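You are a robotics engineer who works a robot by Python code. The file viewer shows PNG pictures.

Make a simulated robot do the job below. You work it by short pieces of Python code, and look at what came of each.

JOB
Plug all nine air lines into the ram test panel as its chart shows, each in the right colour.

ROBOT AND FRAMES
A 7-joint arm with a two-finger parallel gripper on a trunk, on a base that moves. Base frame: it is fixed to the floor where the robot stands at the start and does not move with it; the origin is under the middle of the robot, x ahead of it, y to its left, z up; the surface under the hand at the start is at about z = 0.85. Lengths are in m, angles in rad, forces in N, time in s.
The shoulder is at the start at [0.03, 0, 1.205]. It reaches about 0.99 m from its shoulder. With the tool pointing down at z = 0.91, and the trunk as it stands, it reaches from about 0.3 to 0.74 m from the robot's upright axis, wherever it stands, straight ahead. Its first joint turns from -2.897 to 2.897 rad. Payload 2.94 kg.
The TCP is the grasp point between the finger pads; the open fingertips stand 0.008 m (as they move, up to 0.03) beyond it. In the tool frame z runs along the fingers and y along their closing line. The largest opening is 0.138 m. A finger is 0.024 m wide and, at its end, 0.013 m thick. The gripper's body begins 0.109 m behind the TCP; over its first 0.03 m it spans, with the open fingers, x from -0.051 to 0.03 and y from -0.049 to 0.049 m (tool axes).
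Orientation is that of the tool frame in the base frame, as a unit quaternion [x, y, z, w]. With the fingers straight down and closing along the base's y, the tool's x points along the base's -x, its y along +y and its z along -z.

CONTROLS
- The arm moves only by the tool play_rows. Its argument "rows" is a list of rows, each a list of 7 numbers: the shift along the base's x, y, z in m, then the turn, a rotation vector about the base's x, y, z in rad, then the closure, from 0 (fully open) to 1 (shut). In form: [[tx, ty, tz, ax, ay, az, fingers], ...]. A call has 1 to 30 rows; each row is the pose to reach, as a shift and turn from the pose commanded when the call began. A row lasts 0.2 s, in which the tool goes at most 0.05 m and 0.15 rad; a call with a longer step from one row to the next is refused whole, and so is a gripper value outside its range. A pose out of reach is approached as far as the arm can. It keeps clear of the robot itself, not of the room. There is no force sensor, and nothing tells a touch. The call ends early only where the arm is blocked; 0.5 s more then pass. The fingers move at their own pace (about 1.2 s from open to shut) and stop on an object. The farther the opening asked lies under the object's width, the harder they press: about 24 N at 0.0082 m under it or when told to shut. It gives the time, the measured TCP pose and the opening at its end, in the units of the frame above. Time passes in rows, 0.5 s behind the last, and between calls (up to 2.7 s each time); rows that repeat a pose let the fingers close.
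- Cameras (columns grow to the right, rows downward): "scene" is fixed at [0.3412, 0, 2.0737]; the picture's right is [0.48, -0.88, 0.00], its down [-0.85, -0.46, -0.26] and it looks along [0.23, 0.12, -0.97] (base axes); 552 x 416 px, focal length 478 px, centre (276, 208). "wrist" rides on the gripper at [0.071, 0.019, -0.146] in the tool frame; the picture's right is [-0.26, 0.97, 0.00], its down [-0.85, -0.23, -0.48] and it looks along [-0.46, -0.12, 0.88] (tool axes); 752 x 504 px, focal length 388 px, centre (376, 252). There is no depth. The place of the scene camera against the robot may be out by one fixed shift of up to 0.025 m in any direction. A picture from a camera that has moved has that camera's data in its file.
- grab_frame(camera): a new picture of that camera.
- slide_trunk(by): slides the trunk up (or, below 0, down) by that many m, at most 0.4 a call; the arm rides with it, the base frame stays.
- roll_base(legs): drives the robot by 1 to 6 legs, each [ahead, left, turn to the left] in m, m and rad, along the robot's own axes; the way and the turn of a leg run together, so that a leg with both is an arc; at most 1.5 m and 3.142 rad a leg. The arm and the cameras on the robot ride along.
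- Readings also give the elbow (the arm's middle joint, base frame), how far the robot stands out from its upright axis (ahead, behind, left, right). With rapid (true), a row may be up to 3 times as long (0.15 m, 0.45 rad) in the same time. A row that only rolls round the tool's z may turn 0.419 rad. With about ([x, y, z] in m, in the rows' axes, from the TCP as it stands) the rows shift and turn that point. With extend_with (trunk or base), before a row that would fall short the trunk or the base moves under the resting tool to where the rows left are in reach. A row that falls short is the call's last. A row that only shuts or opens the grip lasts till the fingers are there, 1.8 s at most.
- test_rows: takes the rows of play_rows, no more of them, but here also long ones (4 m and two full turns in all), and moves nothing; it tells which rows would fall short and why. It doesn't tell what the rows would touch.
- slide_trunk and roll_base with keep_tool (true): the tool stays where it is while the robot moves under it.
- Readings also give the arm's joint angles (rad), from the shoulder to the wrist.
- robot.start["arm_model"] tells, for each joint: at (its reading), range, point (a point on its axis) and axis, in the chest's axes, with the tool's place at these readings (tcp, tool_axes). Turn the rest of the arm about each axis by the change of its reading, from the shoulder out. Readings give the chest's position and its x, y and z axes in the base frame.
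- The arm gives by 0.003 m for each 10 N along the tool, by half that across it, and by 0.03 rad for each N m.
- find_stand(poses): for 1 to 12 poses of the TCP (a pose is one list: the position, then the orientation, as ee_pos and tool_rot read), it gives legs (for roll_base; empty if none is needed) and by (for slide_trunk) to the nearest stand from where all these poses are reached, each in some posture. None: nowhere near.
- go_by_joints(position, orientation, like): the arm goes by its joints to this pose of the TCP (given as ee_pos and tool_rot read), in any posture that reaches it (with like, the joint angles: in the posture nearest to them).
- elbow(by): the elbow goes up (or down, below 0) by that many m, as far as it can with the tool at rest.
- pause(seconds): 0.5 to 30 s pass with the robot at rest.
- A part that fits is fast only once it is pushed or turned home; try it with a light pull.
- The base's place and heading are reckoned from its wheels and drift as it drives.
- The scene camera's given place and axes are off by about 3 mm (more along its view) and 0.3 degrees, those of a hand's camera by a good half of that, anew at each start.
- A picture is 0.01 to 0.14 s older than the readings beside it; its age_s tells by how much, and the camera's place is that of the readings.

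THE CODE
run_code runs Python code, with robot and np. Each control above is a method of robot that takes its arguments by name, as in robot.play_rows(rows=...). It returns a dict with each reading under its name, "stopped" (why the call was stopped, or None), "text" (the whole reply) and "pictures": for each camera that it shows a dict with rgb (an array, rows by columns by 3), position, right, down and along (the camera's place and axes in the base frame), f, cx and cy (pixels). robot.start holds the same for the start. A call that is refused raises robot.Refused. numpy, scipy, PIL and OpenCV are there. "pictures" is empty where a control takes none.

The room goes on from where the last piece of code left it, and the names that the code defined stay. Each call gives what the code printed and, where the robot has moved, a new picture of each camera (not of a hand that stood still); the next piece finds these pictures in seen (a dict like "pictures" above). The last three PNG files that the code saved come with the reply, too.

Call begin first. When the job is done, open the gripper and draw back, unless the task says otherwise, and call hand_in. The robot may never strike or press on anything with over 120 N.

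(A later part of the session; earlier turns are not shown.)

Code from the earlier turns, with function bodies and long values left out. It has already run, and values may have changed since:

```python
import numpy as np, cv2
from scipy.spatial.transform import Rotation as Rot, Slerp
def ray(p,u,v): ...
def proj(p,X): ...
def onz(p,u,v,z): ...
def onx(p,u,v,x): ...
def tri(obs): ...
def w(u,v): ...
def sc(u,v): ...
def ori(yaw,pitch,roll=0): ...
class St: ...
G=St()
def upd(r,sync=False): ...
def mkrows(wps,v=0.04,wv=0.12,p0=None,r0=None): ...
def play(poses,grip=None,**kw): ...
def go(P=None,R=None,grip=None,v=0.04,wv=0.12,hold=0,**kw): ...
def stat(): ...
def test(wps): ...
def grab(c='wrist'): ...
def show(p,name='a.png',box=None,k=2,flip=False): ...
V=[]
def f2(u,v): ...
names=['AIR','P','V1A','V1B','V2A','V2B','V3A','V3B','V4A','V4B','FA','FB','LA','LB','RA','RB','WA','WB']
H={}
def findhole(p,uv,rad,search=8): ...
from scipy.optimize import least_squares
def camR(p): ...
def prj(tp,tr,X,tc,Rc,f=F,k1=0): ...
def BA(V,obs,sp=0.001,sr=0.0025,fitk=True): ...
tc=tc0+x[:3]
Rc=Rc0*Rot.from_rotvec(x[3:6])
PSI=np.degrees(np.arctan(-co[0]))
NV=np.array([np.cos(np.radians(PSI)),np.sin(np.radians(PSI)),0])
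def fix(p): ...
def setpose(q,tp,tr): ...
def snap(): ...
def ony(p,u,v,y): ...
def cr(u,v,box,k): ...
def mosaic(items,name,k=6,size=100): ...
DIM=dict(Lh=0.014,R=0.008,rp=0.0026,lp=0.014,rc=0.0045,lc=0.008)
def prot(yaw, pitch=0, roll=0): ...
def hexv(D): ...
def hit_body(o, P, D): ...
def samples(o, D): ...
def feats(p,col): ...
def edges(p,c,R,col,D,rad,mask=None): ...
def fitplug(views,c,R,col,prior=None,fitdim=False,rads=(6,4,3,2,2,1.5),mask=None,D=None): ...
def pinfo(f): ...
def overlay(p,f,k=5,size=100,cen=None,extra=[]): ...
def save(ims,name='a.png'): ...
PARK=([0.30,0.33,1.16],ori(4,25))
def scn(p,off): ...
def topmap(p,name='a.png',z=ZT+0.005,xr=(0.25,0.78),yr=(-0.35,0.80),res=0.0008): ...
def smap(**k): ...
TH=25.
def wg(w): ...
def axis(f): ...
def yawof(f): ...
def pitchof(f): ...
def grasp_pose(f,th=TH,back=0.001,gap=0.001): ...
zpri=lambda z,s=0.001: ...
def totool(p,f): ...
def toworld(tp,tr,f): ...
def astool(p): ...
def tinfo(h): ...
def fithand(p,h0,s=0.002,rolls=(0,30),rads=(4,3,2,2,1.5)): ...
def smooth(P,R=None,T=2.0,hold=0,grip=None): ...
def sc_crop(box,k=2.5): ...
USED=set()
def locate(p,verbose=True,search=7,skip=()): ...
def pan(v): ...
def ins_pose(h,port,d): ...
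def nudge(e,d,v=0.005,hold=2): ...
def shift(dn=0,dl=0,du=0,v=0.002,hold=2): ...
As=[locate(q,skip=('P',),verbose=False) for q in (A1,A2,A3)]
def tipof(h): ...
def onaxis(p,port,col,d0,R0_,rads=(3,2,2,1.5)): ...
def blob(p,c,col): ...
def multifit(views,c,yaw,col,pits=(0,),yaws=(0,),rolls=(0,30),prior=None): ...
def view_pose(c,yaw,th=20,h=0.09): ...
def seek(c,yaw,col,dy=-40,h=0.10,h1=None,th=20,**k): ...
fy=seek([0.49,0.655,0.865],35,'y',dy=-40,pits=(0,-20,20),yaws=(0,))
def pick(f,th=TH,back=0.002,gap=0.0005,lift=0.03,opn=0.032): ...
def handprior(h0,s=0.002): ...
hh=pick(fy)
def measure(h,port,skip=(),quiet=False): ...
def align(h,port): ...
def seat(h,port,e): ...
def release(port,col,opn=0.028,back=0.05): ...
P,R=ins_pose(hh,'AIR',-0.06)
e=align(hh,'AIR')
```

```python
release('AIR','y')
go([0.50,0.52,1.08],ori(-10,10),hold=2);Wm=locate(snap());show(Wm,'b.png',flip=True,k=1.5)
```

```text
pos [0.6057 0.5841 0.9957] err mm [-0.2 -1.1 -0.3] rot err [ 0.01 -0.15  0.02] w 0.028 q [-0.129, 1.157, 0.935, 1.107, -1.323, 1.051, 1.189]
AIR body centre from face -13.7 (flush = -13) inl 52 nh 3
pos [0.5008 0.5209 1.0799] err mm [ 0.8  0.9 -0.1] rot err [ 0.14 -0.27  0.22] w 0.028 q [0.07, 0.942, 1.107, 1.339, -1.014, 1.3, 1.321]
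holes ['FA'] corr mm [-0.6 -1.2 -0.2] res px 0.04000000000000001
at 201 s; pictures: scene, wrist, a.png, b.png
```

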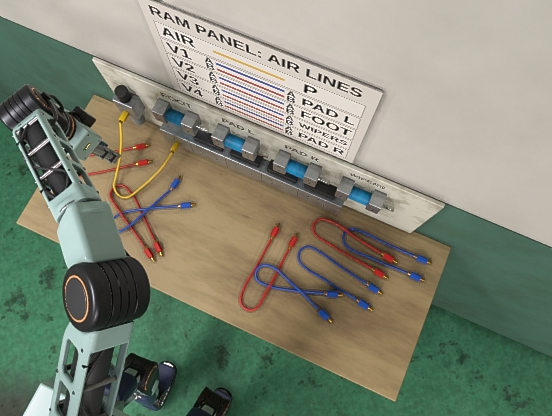

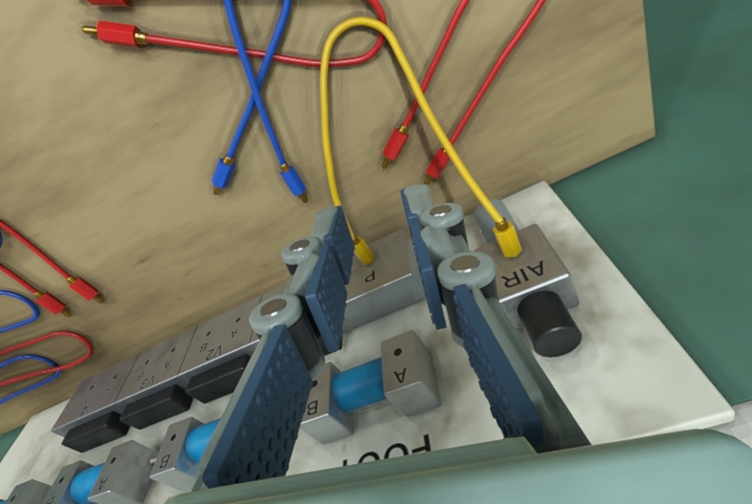

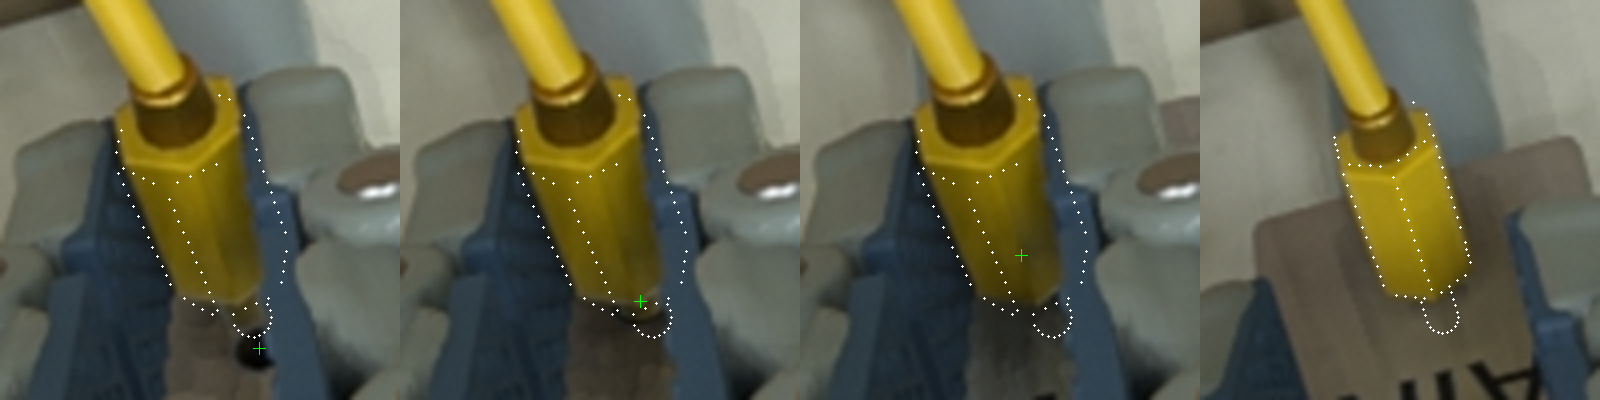

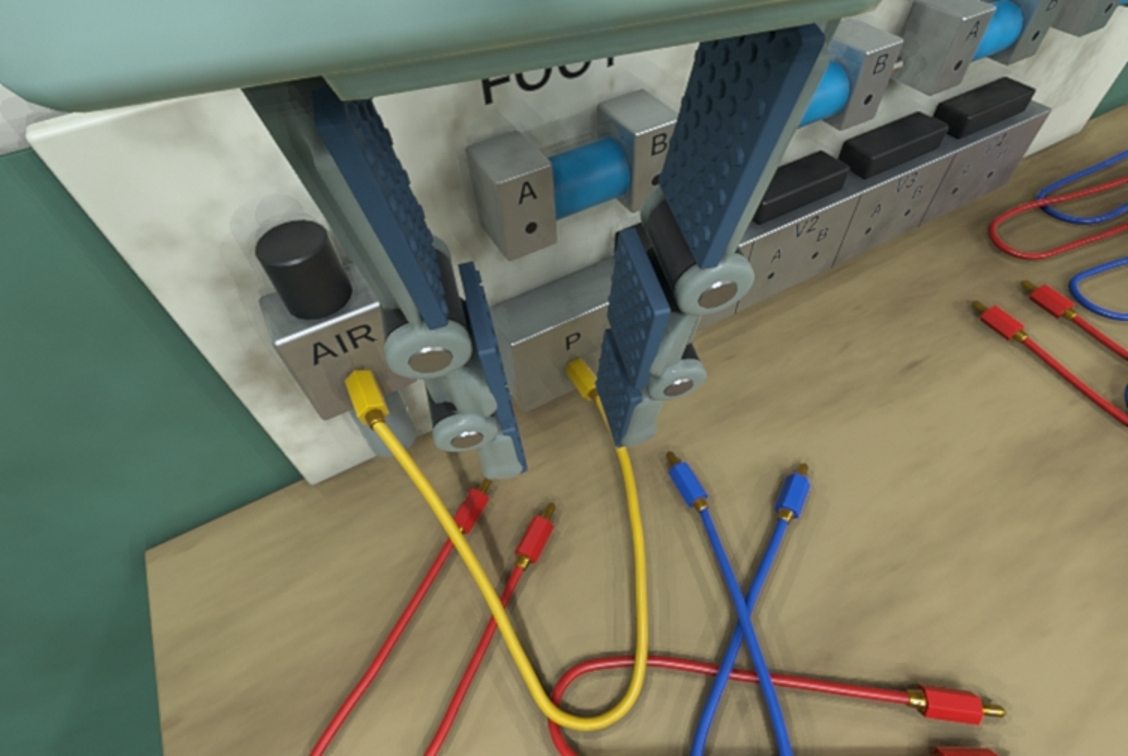

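```python
def handprior2(h0):
    a0=axis(h0);n0=np.cross(a0,[0,1,0])
    return lambda c,R_:np.r_[(c-h0['c'])@a0/0.00015,(c-h0['c'])@n0/0.002,c[1]/0.0005,R_.apply([1,0,0])[1]/0.01,R_.apply([1,0,0])@n0/0.015]
def refit(p,h0,rolls=(0,15,30,-15)):
    q=astool(p);best=None
    for ro in rolls:
        f=fitplug([q],h0['c'],h0['R']*Rot.from_euler('x',ro,degrees=True),h0['col'],prior=handprior2(h0),rads=(4,3,2,1.5))
        sc_=f['inl']+(3 if ro==0 else 0)
        if best is None or sc_>best[0]: best=(sc_,f)
    f=best[1];f['q']=q;return f
def align(h,port):
    P,R=ins_pose(h,port,-0.018);ps=mkrows([(P,R)],0.015,0.08);play(ps+[ps[-1]]*3)
    p0,wv0,e=measure(h,port)
    g=refit(p0,h);print('refit',tinfo(g),'w',G.last['gripper_width'])
    if g['inl']>=28 and np.linalg.norm(tipof(g)-tipof(h))<0.005:
        h=g;wv0=toworld(p0['tp'],p0['tr'],h);e=pan(tipof(wv0)-H[port])
    else: print('refit refused')
    nudge(e,-0.004);p1,wv1,e=measure(h,port)
    for i in range(2):
        if np.abs(e[1:]).max()>0.0006: nudge(e,-0.004);p1,wv1,e=measure(h,port)
    G.ims=[overlay(p1,wv1,k=4,extra=[H[port]])];return h,e
go([0.42,0.40,1.10],ori(-30,10))
f0=dict(c=np.array([0.397,0.365,0.8587]),R=prot(-111))
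P,R=grasp_pose(f0);test([(P+[0,0,0.1],R),(P,R)])
print(G.last['text'])
```

```text
pos [0.419  0.4009 1.1016] err mm [-1.   0.9  1.6] rot err [-0.15 -0.3   0.2 ] w 0.028 q [0.443, 0.646, 1.203, 1.813, -0.855, 1.164, 1.653]
every row is in reach
time_s: 202.2
ee_pos: [0.419, 0.4009, 1.1016]
tool_rot: [0.256, 0.962, -0.023, 0.087]
gripper_width: 0.028
joint angles: [0.443, 0.646, 1.203, 1.813, -0.855, 1.164, 1.653]
elbow: [0.1934, 0.1472, 1.486]
joints allow a turn about the tool's z of: [1.571, -4.887]
trunk travel left (down, up): [-0.424, 0.029]
robot x, y, heading: [-0.0575, 0.1928, 0.077]
stands out: [0.525, 0.283, 0.283, 0.283]
chest position: [-0.0551, 0.1962, 1.2045]
chest axes: [[0.9971, 0.0758, -0.0002], [-0.0758, 0.9971, -0.0003], [0.0002, 0.0003, 1.0]]
at 202 s; pictures: scene, wrist
```

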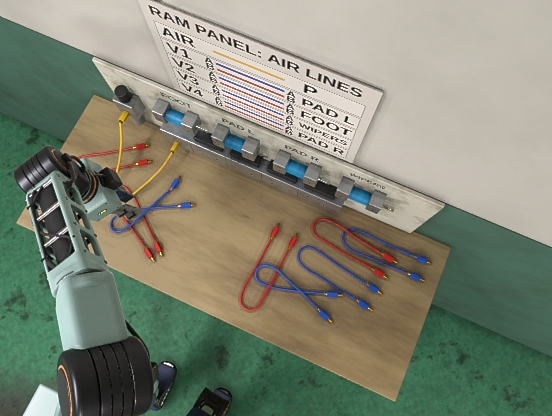

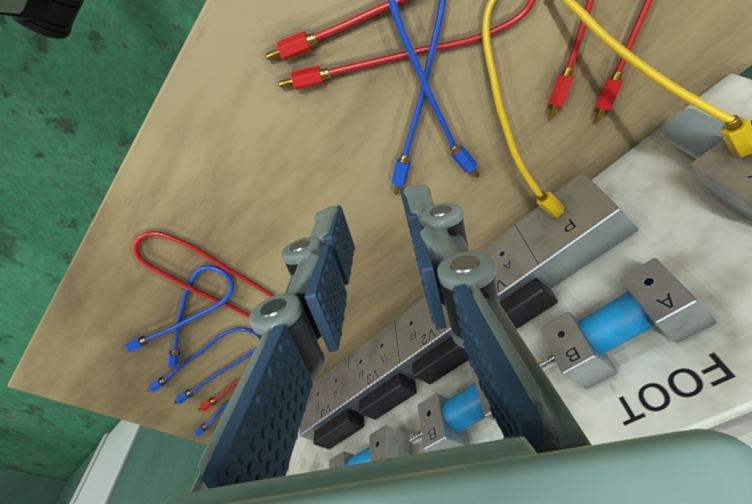

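```python
def stat(force=False):
    e=np.linalg.norm(G.pos-G.cp);re=np.degrees((G.rot*G.cr.inv()).magnitude())
    if force or e>0.0045 or re>1.0:
        print('pos',G.pos,'err mm',np.round((G.pos-G.cp)*1000,1),'rot err',round(re,1),'w',G.last['gripper_width'],'q',G.last['joint angles'])
go(grip=wg(0.032))
fr=seek([0.395,0.362,0.8587],-111,'r',dy=50);stat(True)
hh=pick(fr,gap=0.001);stat(True)
```

```text
no holes
c [0.3808 0.365  0.8514] yaw -122.1 pitch 0.9 roll -2 n 143 inl 133 med 0.23 [-0.1333 -0.0986 -0.3568  0.1339] [4, 0]
pos [0.3753 0.3497 0.9587] err mm [-1.2 -1.3  0. ] rot err 0.2 w 0.0321 q [0.038, 0.773, 0.618, 1.785, -0.696, 1.131, 2.957]
no holes
near c [0.3835 0.3723 0.8615] yaw -123.3 pitch -1.5 roll 4 n 67 inl 67 med 0.10
BAD near fit
pos [0.3941 0.385  0.901 ] err mm [-0.2 -1.6  1.4] rot err 0.5 w 0.0321 q [-0.227, 0.976, 0.353, 1.494, -0.517, 1.203, 3.011]
at 208 s; pictures: scene, wrist, a.png
```

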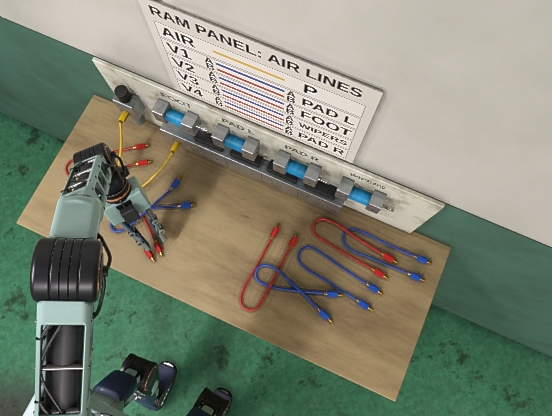

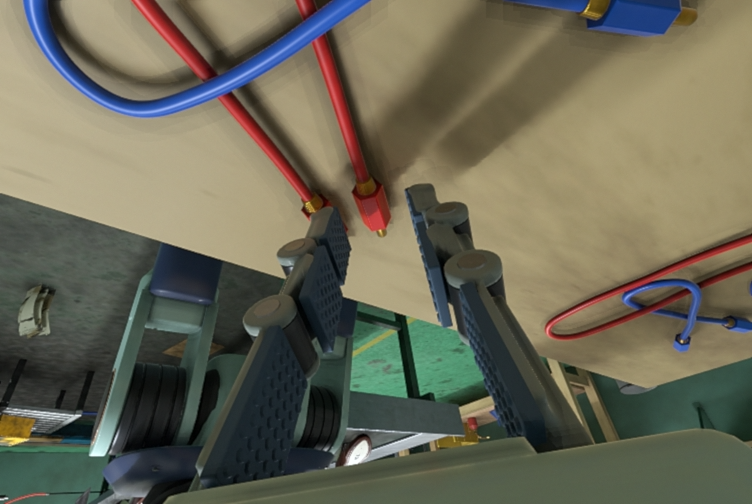

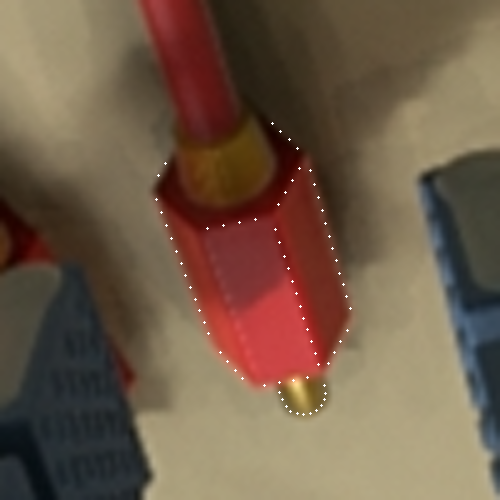

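```python
DIMS={k:dict(DIM) for k in 'yrb'}
def fitplug(views,c,R,col,prior=None,fitdim=False,rads=(6,4,3,2,2,1.5),mask=None,D=None,so=0.6):
    D=dict(DIMS[col] if D is None else D);c=np.array(c,float);nv=len(views)
    for rad in rads:
        E=[edges(p,c,R,col,D,rad,mask) for p in views]
        A=[(np.array([e[1] for e in e_]),np.array([e[2] for e in e_]),np.array([e[3] for e in e_]),np.array([{'sil':1,'cre':0.6,'pin':0.8}[e[0]] for e in e_])) if len(e_) else None for e_ in E]
        d0=np.array([D['Lh'],D['R'],D['rp'],D['lp']]);fs=max(1.5,rad*1.2)
        def res(x,raw=False):
            cc=c+x[:3];RR=R*Rot.from_rotvec(x[3:6]);dd=d0+(x[6:10] if fitdim else 0);r=[np.zeros(0)]
            for k,(p,a) in enumerate(zip(views,A)):
                if a is None: continue
                off=x[10+2*k:12+2*k] if nv>1 else 0
                r.append(((proj(p,RR.apply(np.einsum('nij,i->nj',a[0],dd))+cc)+off-a[1])*a[2]).sum(1)*a[3]/0.3)
            r=np.concatenate(r)
            if raw: return r*0.3
            r=[np.sign(r)*fs*np.sqrt(np.log1p((r/fs)**2))*0.7,x[:3]/0.01,x[3:6]/0.2,x[6:10]/0.003,x[10:]/so]
            if prior is not None: r.append(prior(cc,RR))
            return np.concatenate(r)
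        o=least_squares(res,np.zeros(10+2*nv),x_scale=np.r_[[1e-3]*3,[0.05]*3,[1e-3]*4,[1]*(2*nv)],max_nfev=25)
        rr=res(o.x,True)
        c=c+o.x[:3];R=R*Rot.from_rotvec(o.x[3:6])
        if fitdim: D['Lh'],D['R'],D['rp'],D['lp']=d0+o.x[6:10]
    if not len(rr): rr=np.ones(1)
    return dict(c=c,R=R,D=D,n=len(rr),inl=int((np.abs(rr)<0.6).sum()),med=float(np.median(np.abs(rr))),col=col,off=o.x[10:])
U0=set(USED);USED.clear()
VV=[locate(setpose(dict(p),p['tp'],p['tr']),verbose=False) for p in V]+As
USED.update(U0)
for col,c0,yw in [('r',(0.56,0.125),2),('r',(0.56,0.072),2),('r',(0.556,0.53),-43),('r',(0.59,0.557),-43),('b',(0.547,0.427),-10),('b',(0.508,0.37),-60),('y',(0.5439,0.2497),-22)]:
    c0=np.array([*c0,0.8587]);vs=[p for p in VV if 0.1<(c0-p['position'])@p['along']<0.33 and np.all(np.abs(proj(p,c0)-[376,252])<[345,225]) and blob(p,c0,col) is not None and p['nh']>3]
    g=multifit(vs,c0,yw,col,rolls=(0,));g=fitplug(vs,g['c'],g['R'],col,fitdim=True,so=0.2,rads=(3,2,2,1.5))
    print(col,len(vs),pinfo(g),{k:round(float(v*1000),2) for k,v in g['D'].items()})
```

```text
r 6 c [0.5594 0.125  0.8591] yaw 1.9 pitch -0.6 roll -2 n 463 inl 442 med 0.14 {'Lh': 13.07, 'R': 7.7, 'rp': 2.25, 'lp': 13.74, 'rc': 4.5, 'lc': 8.0}
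r 3 c [0.5584 0.0722 0.8598] yaw 0.6 pitch -0.3 roll -6 n 232 inl 222 med 0.18 {'Lh': 13.18, 'R': 7.54, 'rp': 2.34, 'lp': 13.61, 'rc': 4.5, 'lc': 8.0}
r 3 c [0.5561 0.527  0.8586] yaw -50.0 pitch -0.4 roll -0 n 214 inl 214 med 0.12 {'Lh': 12.95, 'R': 7.68, 'rp': 2.29, 'lp': 13.68, 'rc': 4.5, 'lc': 8.0}
r 5 c [0.5929 0.558  0.8587] yaw -50.0 pitch -0.8 roll 2 n 360 inl 352 med 0.15 {'Lh': 12.83, 'R': 7.65, 'rp': 2.39, 'lp': 13.83, 'rc': 4.5, 'lc': 8.0}
b 3 c [0.5473 0.4247 0.8595] yaw -13.4 pitch -2.2 roll -7 n 220 inl 211 med 0.17 {'Lh': 13.11, 'R': 7.64, 'rp': 2.32, 'lp': 13.69, 'rc': 4.5, 'lc': 8.0}
b 4 c [0.5076 0.3664 0.8592] yaw -56.6 pitch -0.6 roll -8 n 311 inl 287 med 0.18 {'Lh': 12.97, 'R': 7.69, 'rp': 2.49, 'lp': 13.85, 'rc': 4.5, 'lc': 8.0}
y 5 c [0.544  0.2496 0.8585] yaw -21.8 pitch 0.1 roll 2 n 358 inl 356 med 0.10 {'Lh': 12.95, 'R': 7.81, 'rp': 2.44, 'lp': 13.8, 'rc': 4.5, 'lc': 8.0}
at 208 s; pictures: none, as the robot has not moved
```

```python
for k in 'rb': DIMS[k].update(Lh=0.0130,R=0.00767,rp=0.00235,lp=0.0138)
DIMS['y'].update(Lh=0.01295,R=0.0078,rp=0.00245,lp=0.0138)
for v in fr['vs']:
    g=multifit([v],np.array([0.3835,0.3723,0.8587]),-122,'r',rolls=(0,));print('old view',pinfo(g))
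pa=snap();g=multifit([pa],np.array([0.3835,0.3723,0.8587]),-122,'r',rolls=(0,));print('now',pinfo(g))
go(G.cp+[0,0,0.03],hold=1);go(G.cp+[-0.06,0.0,0.0],ori(-100,25),hold=4);pb=snap()
g=multifit([pb],np.array([0.3835,0.3723,0.8587]),-122,'r',rolls=(0,));print('now2',pinfo(g))
fr=multifit([pa,pb],g['c'],-122,'r',rolls=(0,));print('both',pinfo(fr),fr['off'])
g2=multifit([pb],np.array([0.357,0.385,0.8587]),-112,'r',rolls=(0,));print('other',pinfo(g2))
print('other rel',prot(yawof(fr)).inv().apply(g2['c']-fr['c']))
save([overlay(pa,fr,k=4,size=130),overlay(pb,fr,k=4,size=130)])
```

```text
old view c [0.3807 0.3653 0.8518] yaw -123.3 pitch 4.2 roll -1 n 76 inl 76 med 0.17
old view c [0.3833 0.3698 0.8626] yaw -123.1 pitch -3.0 roll 2 n 92 inl 88 med 0.10
now c [0.3849 0.3739 0.8633] yaw -123.4 pitch -2.1 roll 4 n 67 inl 67 med 0.10
now2 c [0.3811 0.368  0.8565] yaw -122.9 pitch 0.1 roll 1 n 65 inl 65 med 0.10
both c [0.3812 0.3696 0.8585] yaw -122.8 pitch -0.6 roll 1 n 134 inl 127 med 0.14 [ 0.0246 -0.0126 -0.0987 -0.0704]
other c [0.3556 0.3757 0.8501] yaw -115.2 pitch 2.8 roll -9 n 68 inl 61 med 0.21
other rel [ 0.0087 -0.0248 -0.0083]
at 210 s; pictures: scene, wrist, a.png
```

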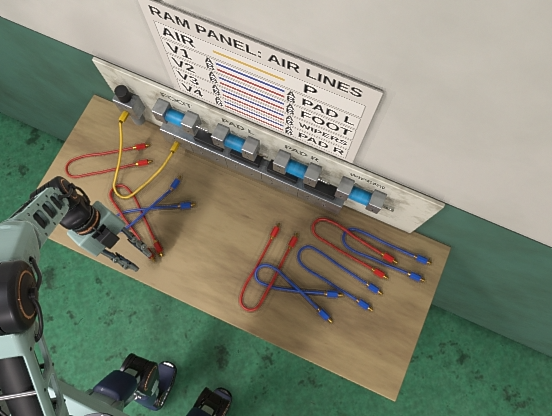

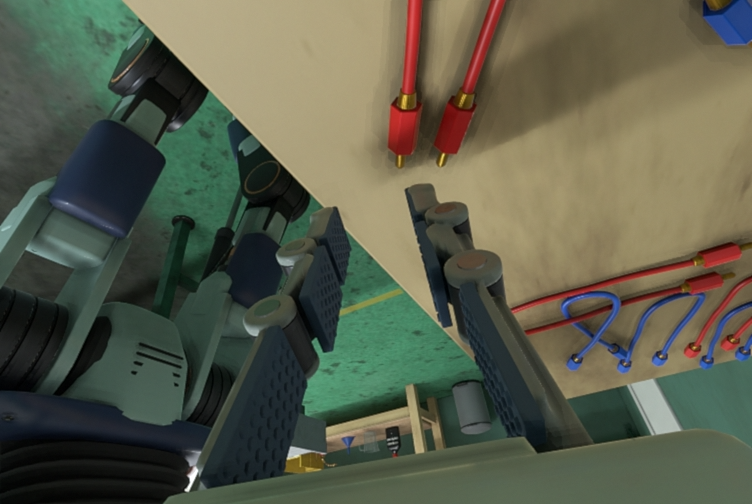

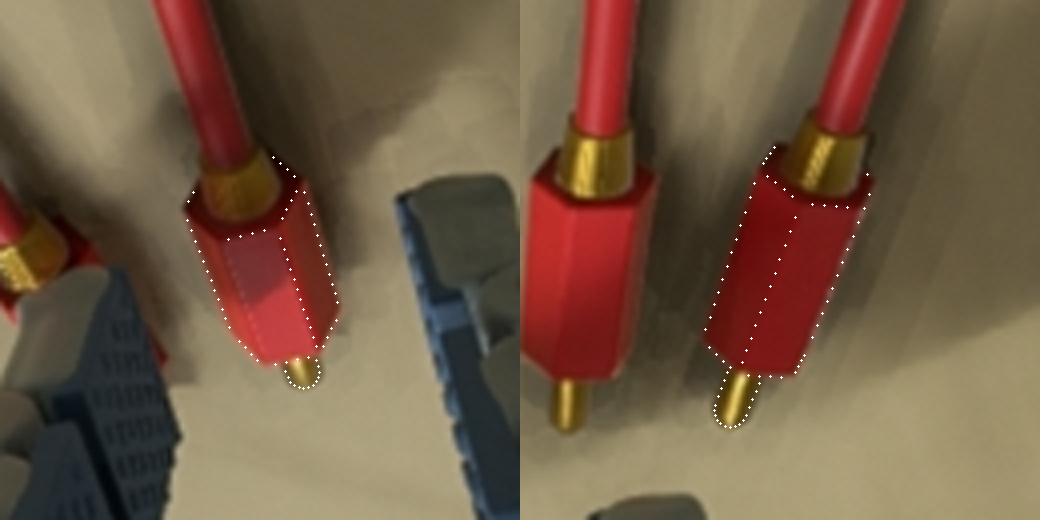

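```python
v=fr_old=None
def locate(p,verbose=True,search=7,skip=()):
    q=dict(p);tp0,tr0=p['tp'],p['tr'];ob=[]
    for n in names:
        if n in USED or n in skip: continue
        d=H[n]-p['position'];z=d@p['along']
        if z<0.05 or np.linalg.norm(d)>0.45 or d@NV/np.linalg.norm(d)<0.4: continue
        uv=proj(p,H[n]);h=findhole(p,uv,0.0031*p['f']/z,search=search)
        if h is not None and 0.0021<h[1]*z/p['f']<0.0042: ob.append((n,h[0]))
    q['nh']=0
    while ob:
        Xs=np.array([H[n] for n,_ in ob]);U=np.array([u for _,u in ob])
        def res(x): return np.r_[(prj(tp0+x[:3],Rot.from_rotvec(x[3:])*tr0,Xs,tc,Rc)-U).ravel()/0.2,x[:3]/0.001,x[3:]/0.002]
        o=least_squares(res,np.zeros(6),x_scale=0.001);er=np.linalg.norm(o.fun[:-6].reshape(-1,2),axis=1)*0.2
        if er.max()>0.45: ob.pop(int(er.argmax()));continue
        if np.abs(o.fun[-6:]).max()>3.5: print('locate refused',o.x);return q
        if verbose: print('holes',[n for n,_ in ob],'corr mm',(o.x[:3]*1000).round(1),'res px',er.max().round(2))
        q['nh']=len(ob);return setpose(q,tp0+o.x[:3],Rot.from_rotvec(o.x[3:])*tr0)
    return q
P,R=grasp_pose(fr,back=0.018,gap=0.002)
go(P+[0,0,0.03],R,grip=wg(0.020),hold=2);go(P,R,v=0.008,hold=1)
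go(grip=wg(0.034),hold=1);go(grip=wg(0.048),hold=1);go(grip=wg(0.03),hold=1)
go(P+[0,0,0.04],v=0.015,hold=2);p=snap()
fr=multifit([p],fr['c'],yawof(fr),'r',rolls=(0,),prior=zpri(0.8587,0.0002));print(pinfo(fr));stat(True)
```

```text
c [0.3815 0.3684 0.8588] yaw -123.2 pitch -0.3 roll 1 n 71 inl 70 med 0.14
pos [0.3968 0.3923 0.9234] err mm [ 0.  -1.5  0.8] rot err 0.3 w 0.0301 q [-0.456, 0.888, 0.007, 1.504, -0.206, 1.145, 2.803]
at 216 s; pictures: scene, wrist
```

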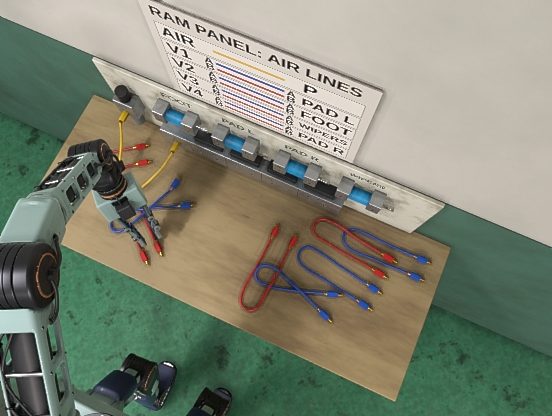

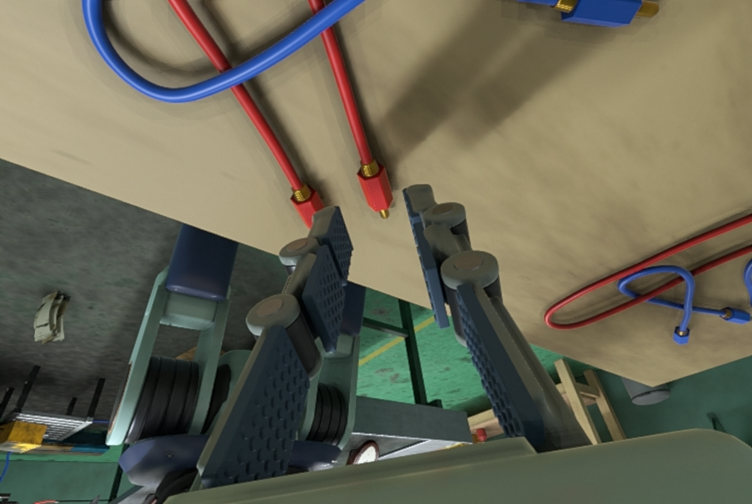

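```python
def pick(f,th=TH,back=0.002,gap=0.001,lift=0.03,opn=0.030):
    col=f['col'];zp=zpri(f['c'][2],0.0002)
    P,R=grasp_pose(f,th,back,gap)
    if abs(G.grip-wg(opn))>0.01: go(grip=wg(opn))
    go(P+R.apply([0,0,-0.02]),R,v=0.025,hold=3);p=locate(snap(),verbose=False)
    g=fitplug([p],f['c'],f['R'],col,prior=zp);print('near',pinfo(g))
    if g['inl']<30 or np.linalg.norm(g['c']-f['c'])>0.008: print('BAD near fit');save([overlay(p,g)]);return None
    P,R=grasp_pose(g,th,back,gap);corr=np.clip(G.cp-p['tp'],-0.002,0.002)*[1,1,0.5]
    go(P+corr,R,v=0.006,hold=2);p1=locate(snap(),verbose=False)
    g=fitplug([p1],g['c'],g['R'],col,prior=zp,rads=(4,3,2,1.5));h0=totool(p1,g);print('open',tinfo(h0),'nh',p1['nh'])
    go(grip=1.0,hold=2);p2=snap();h1=refit(p2,dict(h0,c=h0['c']*[1,0,1]));print('shut',tinfo(h1),'w',G.last['gripper_width'])
    go(G.cp+[0,0,lift],v=0.012,hold=1);p3=snap();h2=refit(p3,h1,rolls=(0,));print('lift',tinfo(h2),'w',G.last['gripper_width'])
    save([overlay(p1,g,k=4),overlay(h1['q'],h1,k=4),overlay(h2['q'],h2,k=4)]);h2['h0']=h0;h2['h1']=h1
    return h2
hh=pick(fr,lift=0.012,opn=0.028)
```

```text
near c [0.3835 0.3691 0.8589] yaw -123.4 pitch -1.4 roll 2 n 69 inl 67 med 0.13
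open tool c [-4.6758 -0.6308 29.0803] tilt 24.3 side 0.9 tip [-29.2881  -0.2216  40.1738] n 66 inl 56 med 0.15 nh 0
shut tool c [-4.7015 -0.4146 29.0592] tilt 24.4 side 0.5 tip [-29.2835  -0.1791  40.225 ] n 51 inl 46 med 0.14 w 0.0162
lift tool c [-4.7088 -0.4017 29.0682] tilt 24.5 side 0.5 tip [-29.2722  -0.1781  40.2749] n 50 inl 45 med 0.17 w 0.0162
at 222 s; pictures: scene, wrist, a.png
```

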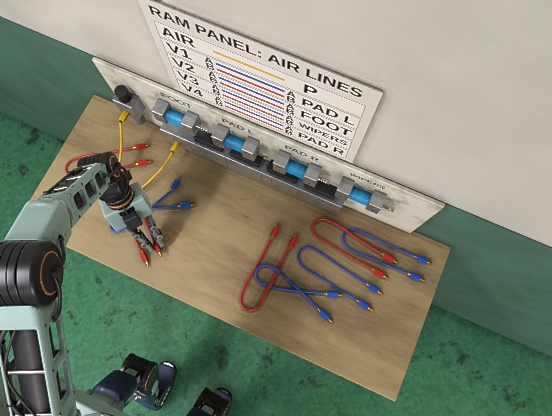

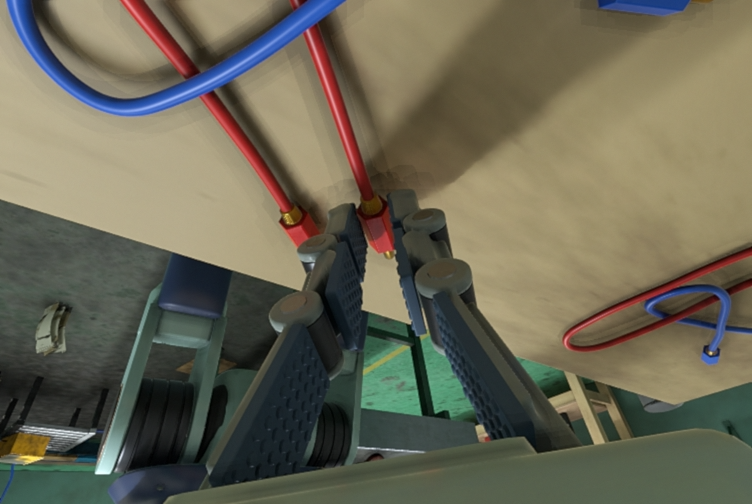

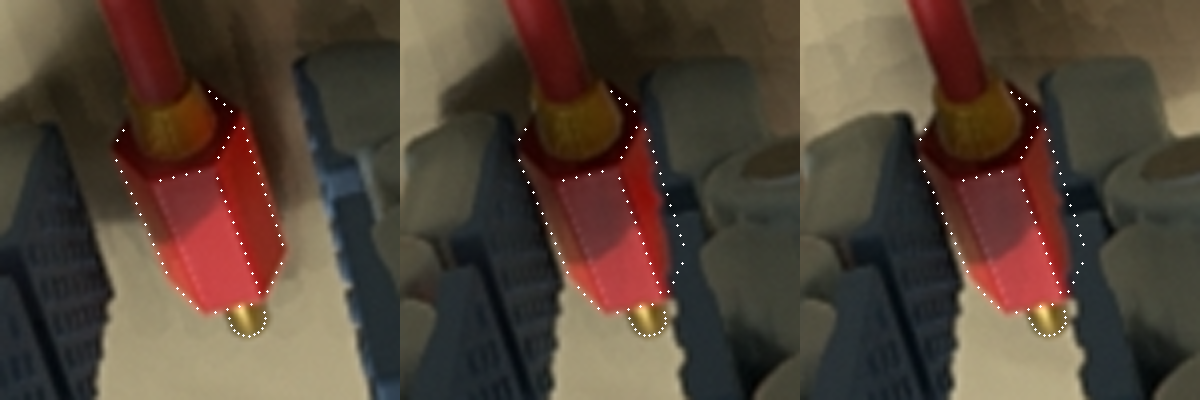

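```python
def hgt(h): a=axis(h);return h['c']@np.cross(a,[0,1,0])*np.sign(np.cross(a,[0,1,0])[2])
def axl(h): return h['c']@axis(h)
def tinfo(h):
    a=axis(h);return f"c {(h['c']*1000).round(1)} h {hgt(h)*1000:.1f} ax {axl(h)*1000:.1f} tilt {np.degrees(np.arctan2(a[2],-a[0])):.1f} side {np.degrees(np.arcsin(a[1])):.1f} inl {h['inl']}/{h['n']}"
def pick(f,th=TH,back=0.001,gap=0.0005,lift=0.03,opn=0.030,direct=False):
    col=f['col'];zp=zpri(f['c'][2],0.0002)
    P,R=grasp_pose(f,th,back,gap)
    if abs(G.grip-wg(opn))>0.01: go(grip=wg(opn),hold=1)
    g=f;corr=0
    if not direct:
        go(P+R.apply([0,0,-0.02]),R,v=0.025,hold=3);p=locate(snap(),verbose=False)
        g=fitplug([p],f['c'],f['R'],col,prior=zp);print('near',pinfo(g))
        if g['inl']<30 or np.linalg.norm(g['c']-f['c'])>0.008: print('BAD near fit');save([overlay(p,g)]);return None
        P,R=grasp_pose(g,th,back,gap);corr=np.clip(G.cp-p['tp'],-0.002,0.002)*[0.6,0.6,0.3]
    want=R.inv().apply(g['c']-P)
    go(P+corr,R,v=0.006,hold=2)
    for it in range(3):
        p1=locate(snap(),verbose=False)
        # height of the plug under the tool: mean of reading and command
        zt=0.5*(p1['tp'][2]+G.cp[2]+0.0007) if p1['nh']<3 else p1['tp'][2]
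        p1=setpose(p1,np.r_[p1['tp'][:2],zt],p1['tr'])
        g=fitplug([p1],g['c'],g['R'],col,prior=zp,rads=(5,3,2,1.5));h0=totool(p1,g);print('open',tinfo(h0),'nh',p1['nh'],'dz',round((G.pos-G.cp)[2]*1000,1))
        d=R.apply(h0['c']-want)*[1,1,0]
        if np.linalg.norm(d)<0.0016 or it==2: break
        Q=G.cp.copy();play([(Q+[0,0,0.002],R),(Q+d+[0,0,0.002],R),(Q+d,R),(Q+d,R),(Q+d,R)])
    go(grip=1.0,hold=2);p2=snap();h1=refit(p2,dict(h0,c=h0['c']*[1,0,1]));print('shut',tinfo(h1),'w',G.last['gripper_width'])
    go(G.cp+[0,0,lift],v=0.012,hold=1);p3=snap();h2=refit(p3,h1,rolls=(0,));print('lift',tinfo(h2),'w',G.last['gripper_width'])
    save([overlay(p1,g,k=4),overlay(h1['q'],h1,k=4),overlay(h2['q'],h2,k=4)]);h2['h0']=h0;h2['h1']=h1
    return h2
go(G.cp-[0,0,0.012],v=0.005,hold=1);go(grip=wg(0.028),hold=2)
p=snap();g=fitplug([p],fr['c'],fr['R'],'r',prior=zpri(0.8587,0.0002));print(pinfo(g))
go(G.cp+[0,0,0.003])
hh=pick(g,lift=0.012,opn=0.028,direct=True)
```

```text
c [0.3807 0.366  0.8588] yaw -121.4 pitch -0.6 roll -1 n 66 inl 55 med 0.13
open c [ 0.9 -1.4 24.7] h 22.8 ax 9.7 tilt 25.0 side -0.9 inl 54/56 nh 0 dz 0.1
open c [ 0.   0.3 25.2] h 22.8 ax 10.8 tilt 25.4 side -0.2 inl 53/63 nh 0 dz -0.2
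shut c [-0.3 -0.2 24.6] h 22.1 ax 10.9 tilt 25.7 side 0.3 inl 52/57 w 0.0161
lift c [-0.3 -0.1 24.6] h 22.1 ax 11.0 tilt 25.7 side 0.3 inl 48/52 w 0.0161
at 228 s; pictures: scene, wrist, a.png
```

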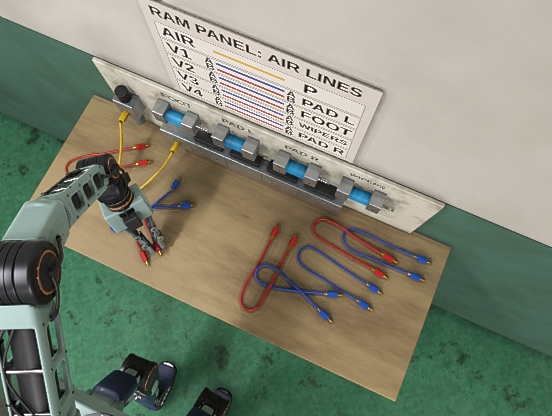

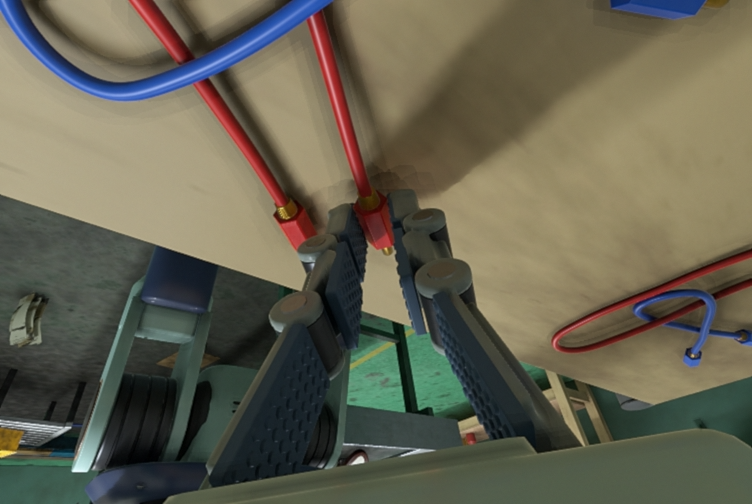

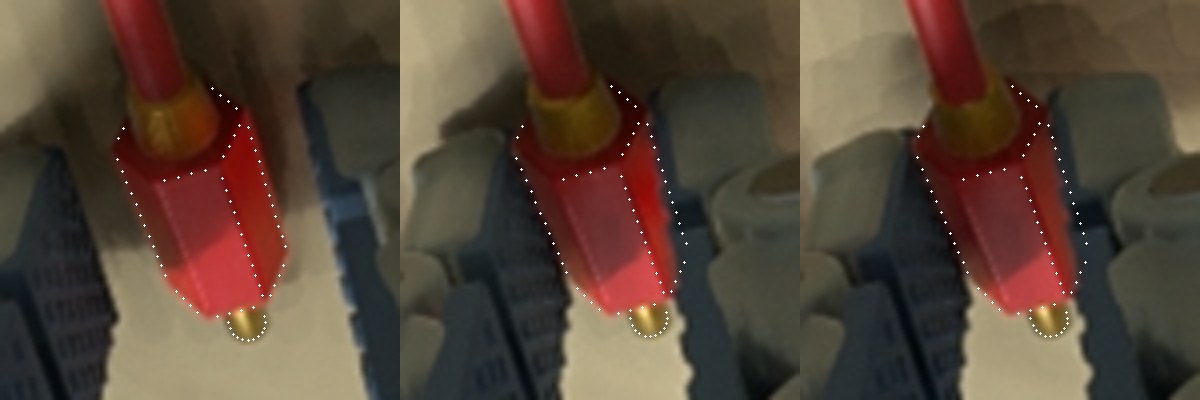

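```python
bx=(80,140,320,330);ims=[]
smooth([0.43,0.27,0.897],ori(-95,25),T=2.5);ims.append(sc_crop(bx,2.2))
smooth([0.47,0.17,0.93],ori(-70,25),T=2.5);ims.append(sc_crop(bx,2.2))
smooth([0.49,0.10,0.98],ori(-50,25),T=2.0);ims.append(sc_crop(bx,2.2))
save(ims);stat(True)
```

```text
pos [0.4902 0.0986 0.9818] err mm [ 0.2 -1.4  1.8] rot err 0.1 w 0.0161 q [0.066, 0.541, -0.04, 1.993, -0.799, 0.429, 1.555]
at 237 s; pictures: scene, wrist, a.png
```

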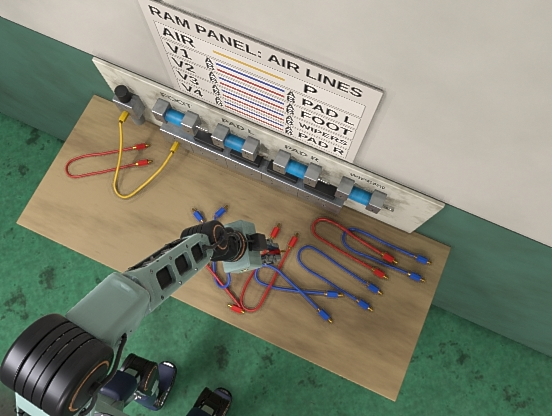

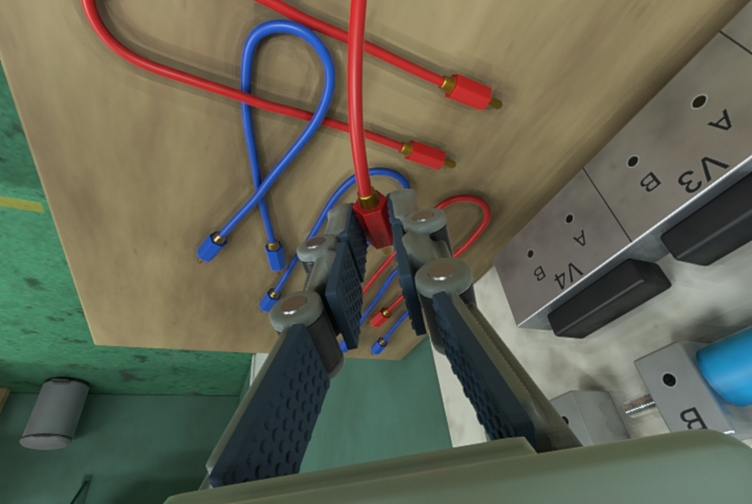

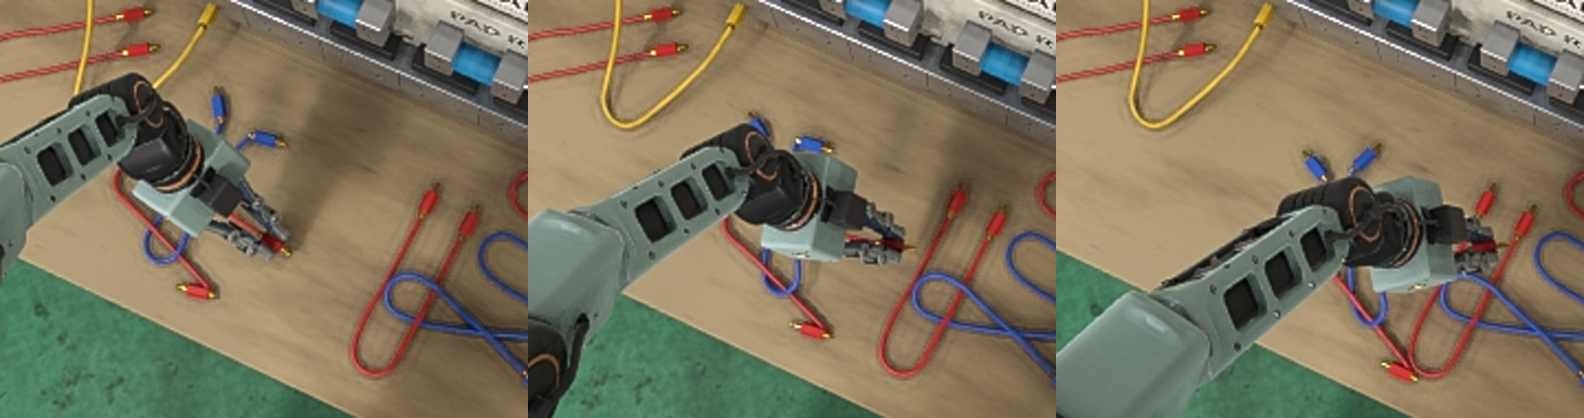

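```python
smooth([0.56,0.175,0.93],ori(-25,25),T=2.0);smooth([0.57,0.19,0.8825],ori(-15,25),T=1.5,hold=1)
go(grip=wg(0.03),hold=2);go(G.cp+[0,0,0.10],v=0.025)
go([0.46,0.25,1.08],ori(4,-8),hold=2);Wm=snap();show(Wm,'b.png',flip=True,k=2)
go(*PARK);_=smap()
```

```text
at 249 s; pictures: scene, wrist, b.png, a.png
```

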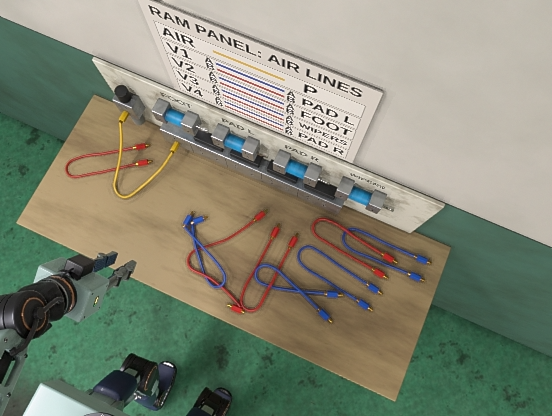

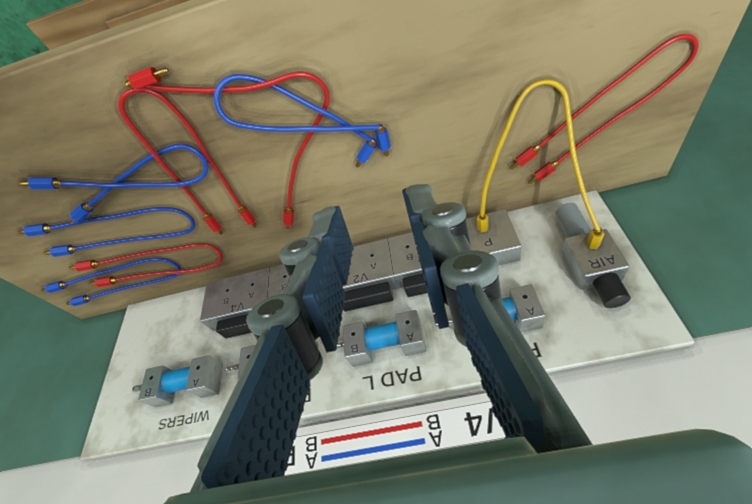

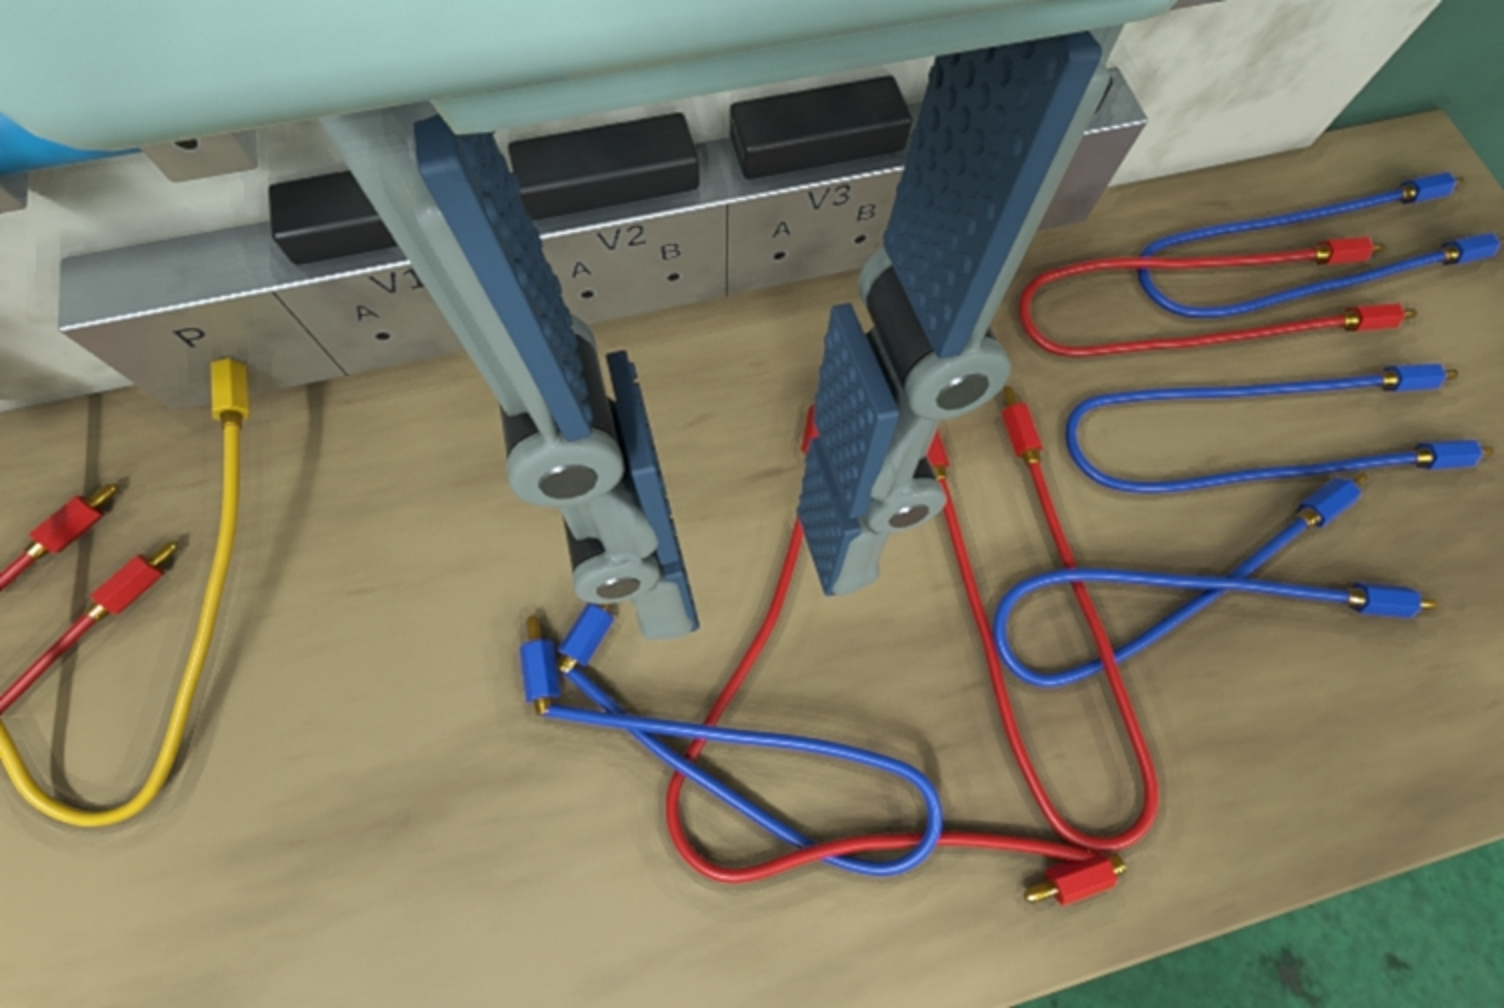

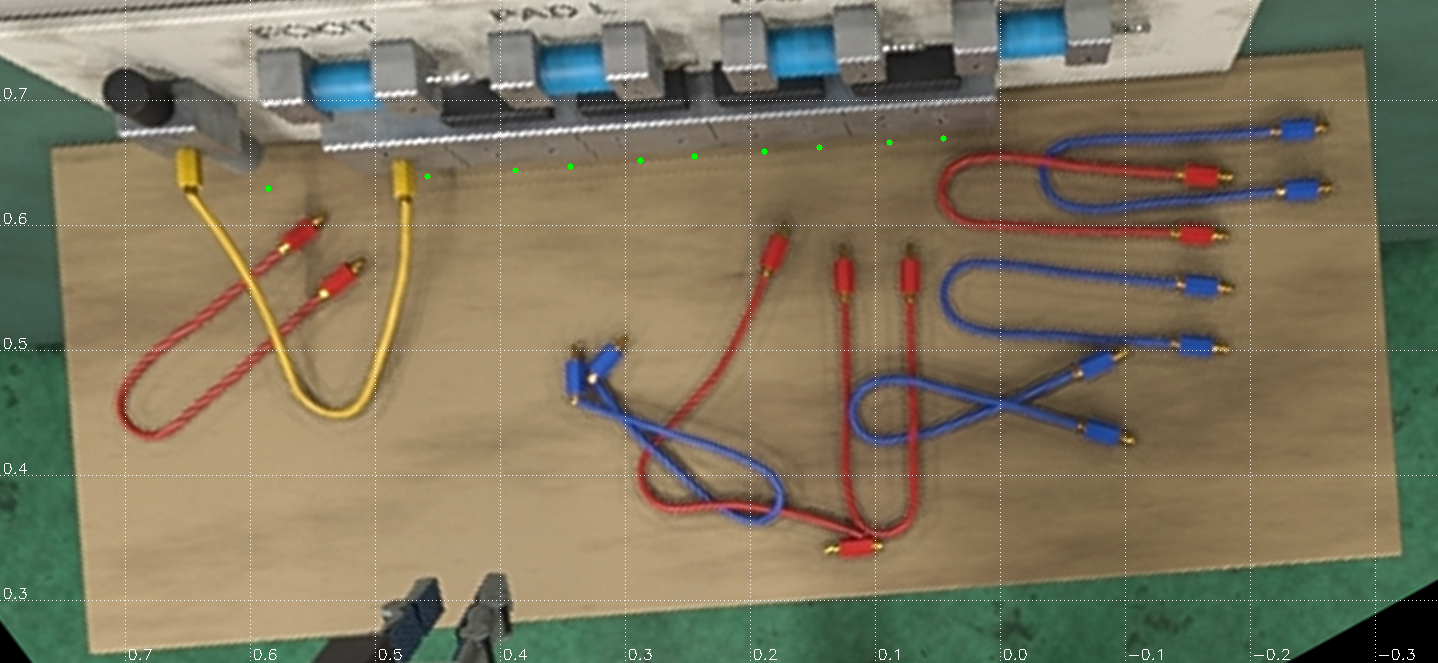

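```python
def seek(c,yaw,col,dy=-40,h=0.10,th=20,flat=True,**k):
    c=np.array(c,float);vs=[]
    for y_,t_ in ((yaw+dy,th),(yaw,th)):
        P,R=view_pose(c,y_,t_,h)
        if np.linalg.norm((P-G.cp)[:2])>0.06 and G.cp[2]>P[2]+0.03: go([P[0],P[1],G.cp[2]],R)
        go(P,R,hold=3);vs.append(locate(snap(),verbose=False))
    G.vs=vs;return fit2(vs,c,yaw,col,flat,**k)
def fit2(vs,c,yaw,col,flat=True,name='a.png',**k):
    f=multifit(vs,np.array(c,float),yaw,col,**k)
    f=fitplug(vs,f['c'],f['R'],col,fitdim=True,so=0.3,rads=(3,2,1.5));print(pinfo(f),f['off'].round(1),[v['nh'] for v in vs],'R',round(f['D']['R']*1000,2))
    if flat and f['c'][2]<0.8612 and abs(pitchof(f))<5:
        ro=abs((f['R'].as_euler('ZYX',degrees=True)[2]+30)%60-30)
        f=fitplug(vs,f['c'],f['R'],col,prior=zpri(0.8587+0.001*min(ro,20)/20,0.0001),rads=(3,2,1.5));print('flat',pinfo(f))
    save([overlay(v,f,k=4,size=130) for v in vs],name)
    return f
fA=seek([0.492,0.314,0.8587],-48,'b',dy=50)
fB=fit2(G.vs,[0.475,0.338,0.8587],3,'b',name='b.png')
def rel(f,g):
    M=prot(yawof(f)).inv();return [ (M.apply(g['c']+t*axis(g)-f['c'])*1000).round(0) for t in(-0.021,-0.013,0.013,0.027)]
print('B in A frame',rel(fA,fB));print('A in B frame',rel(fB,fA))
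```

```text
STOPPED stopped in row 2: the arm was blocked (arm near the robot's body); the commanded pose is now the measured one
time_s: 249.2
ee_pos: [0.301, 0.3273, 1.1604]
tool_rot: [-0.032, 0.975, 0.005, 0.219]
gripper_width: 0.0301
joint angles: [-0.307, -0.3, 0.12, 2.41, -0.253, 0.644, 0.613]
elbow: [-0.0964, 0.1744, 1.5584]
joints allow a turn about the tool's z of: [0.175, -4.538]
trunk travel left (down, up): [-0.424, 0.03]
robot x, y, heading: [-0.0576, 0.1928, 0.077]
stands out: [0.39, 0.283, 0.283, 0.283]
chest position: [-0.0554, 0.1952, 1.2037]
chest axes: [[0.9971, 0.0757, -0.0005], [-0.0757, 0.9971, 0.0], [0.0005, 0.0, 1.0]]
stopped in row 2: the arm was blocked (arm near the robot's body); the commanded pose is now the measured one
c [0.492  0.3147 0.8586] yaw -39.3 pitch -0.1 roll -1 n 141 inl 141 med 0.10 [-0. -0. -0.  0.] [5, 5] R 7.76
flat c [0.4919 0.3148 0.8588] yaw -39.2 pitch -0.2 roll -0 n 141 inl 140 med 0.12
c [0.4788 0.3385 0.8586] yaw 2.2 pitch -0.1 roll 1 n 172 inl 167 med 0.12 [ 0.  -0.1  0.   0.1] [5, 5] R 7.89
flat c [0.4786 0.3386 0.8588] yaw 2.2 pitch -0.2 roll 1 n 165 inl 164 med 0.21
B in A frame [array([-41.,  -4.,   0.]), array([-35.,   2.,   0.]), array([-16.,  19.,  -0.]), array([-5., 28., -0.])]
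A in B frame [array([ -3., -10.,   0.]), array([  3., -16.,   0.]), array([ 22., -33.,  -0.]), array([ 33., -42.,  -0.])]
at 254 s; pictures: scene, wrist, a.png, b.png
```

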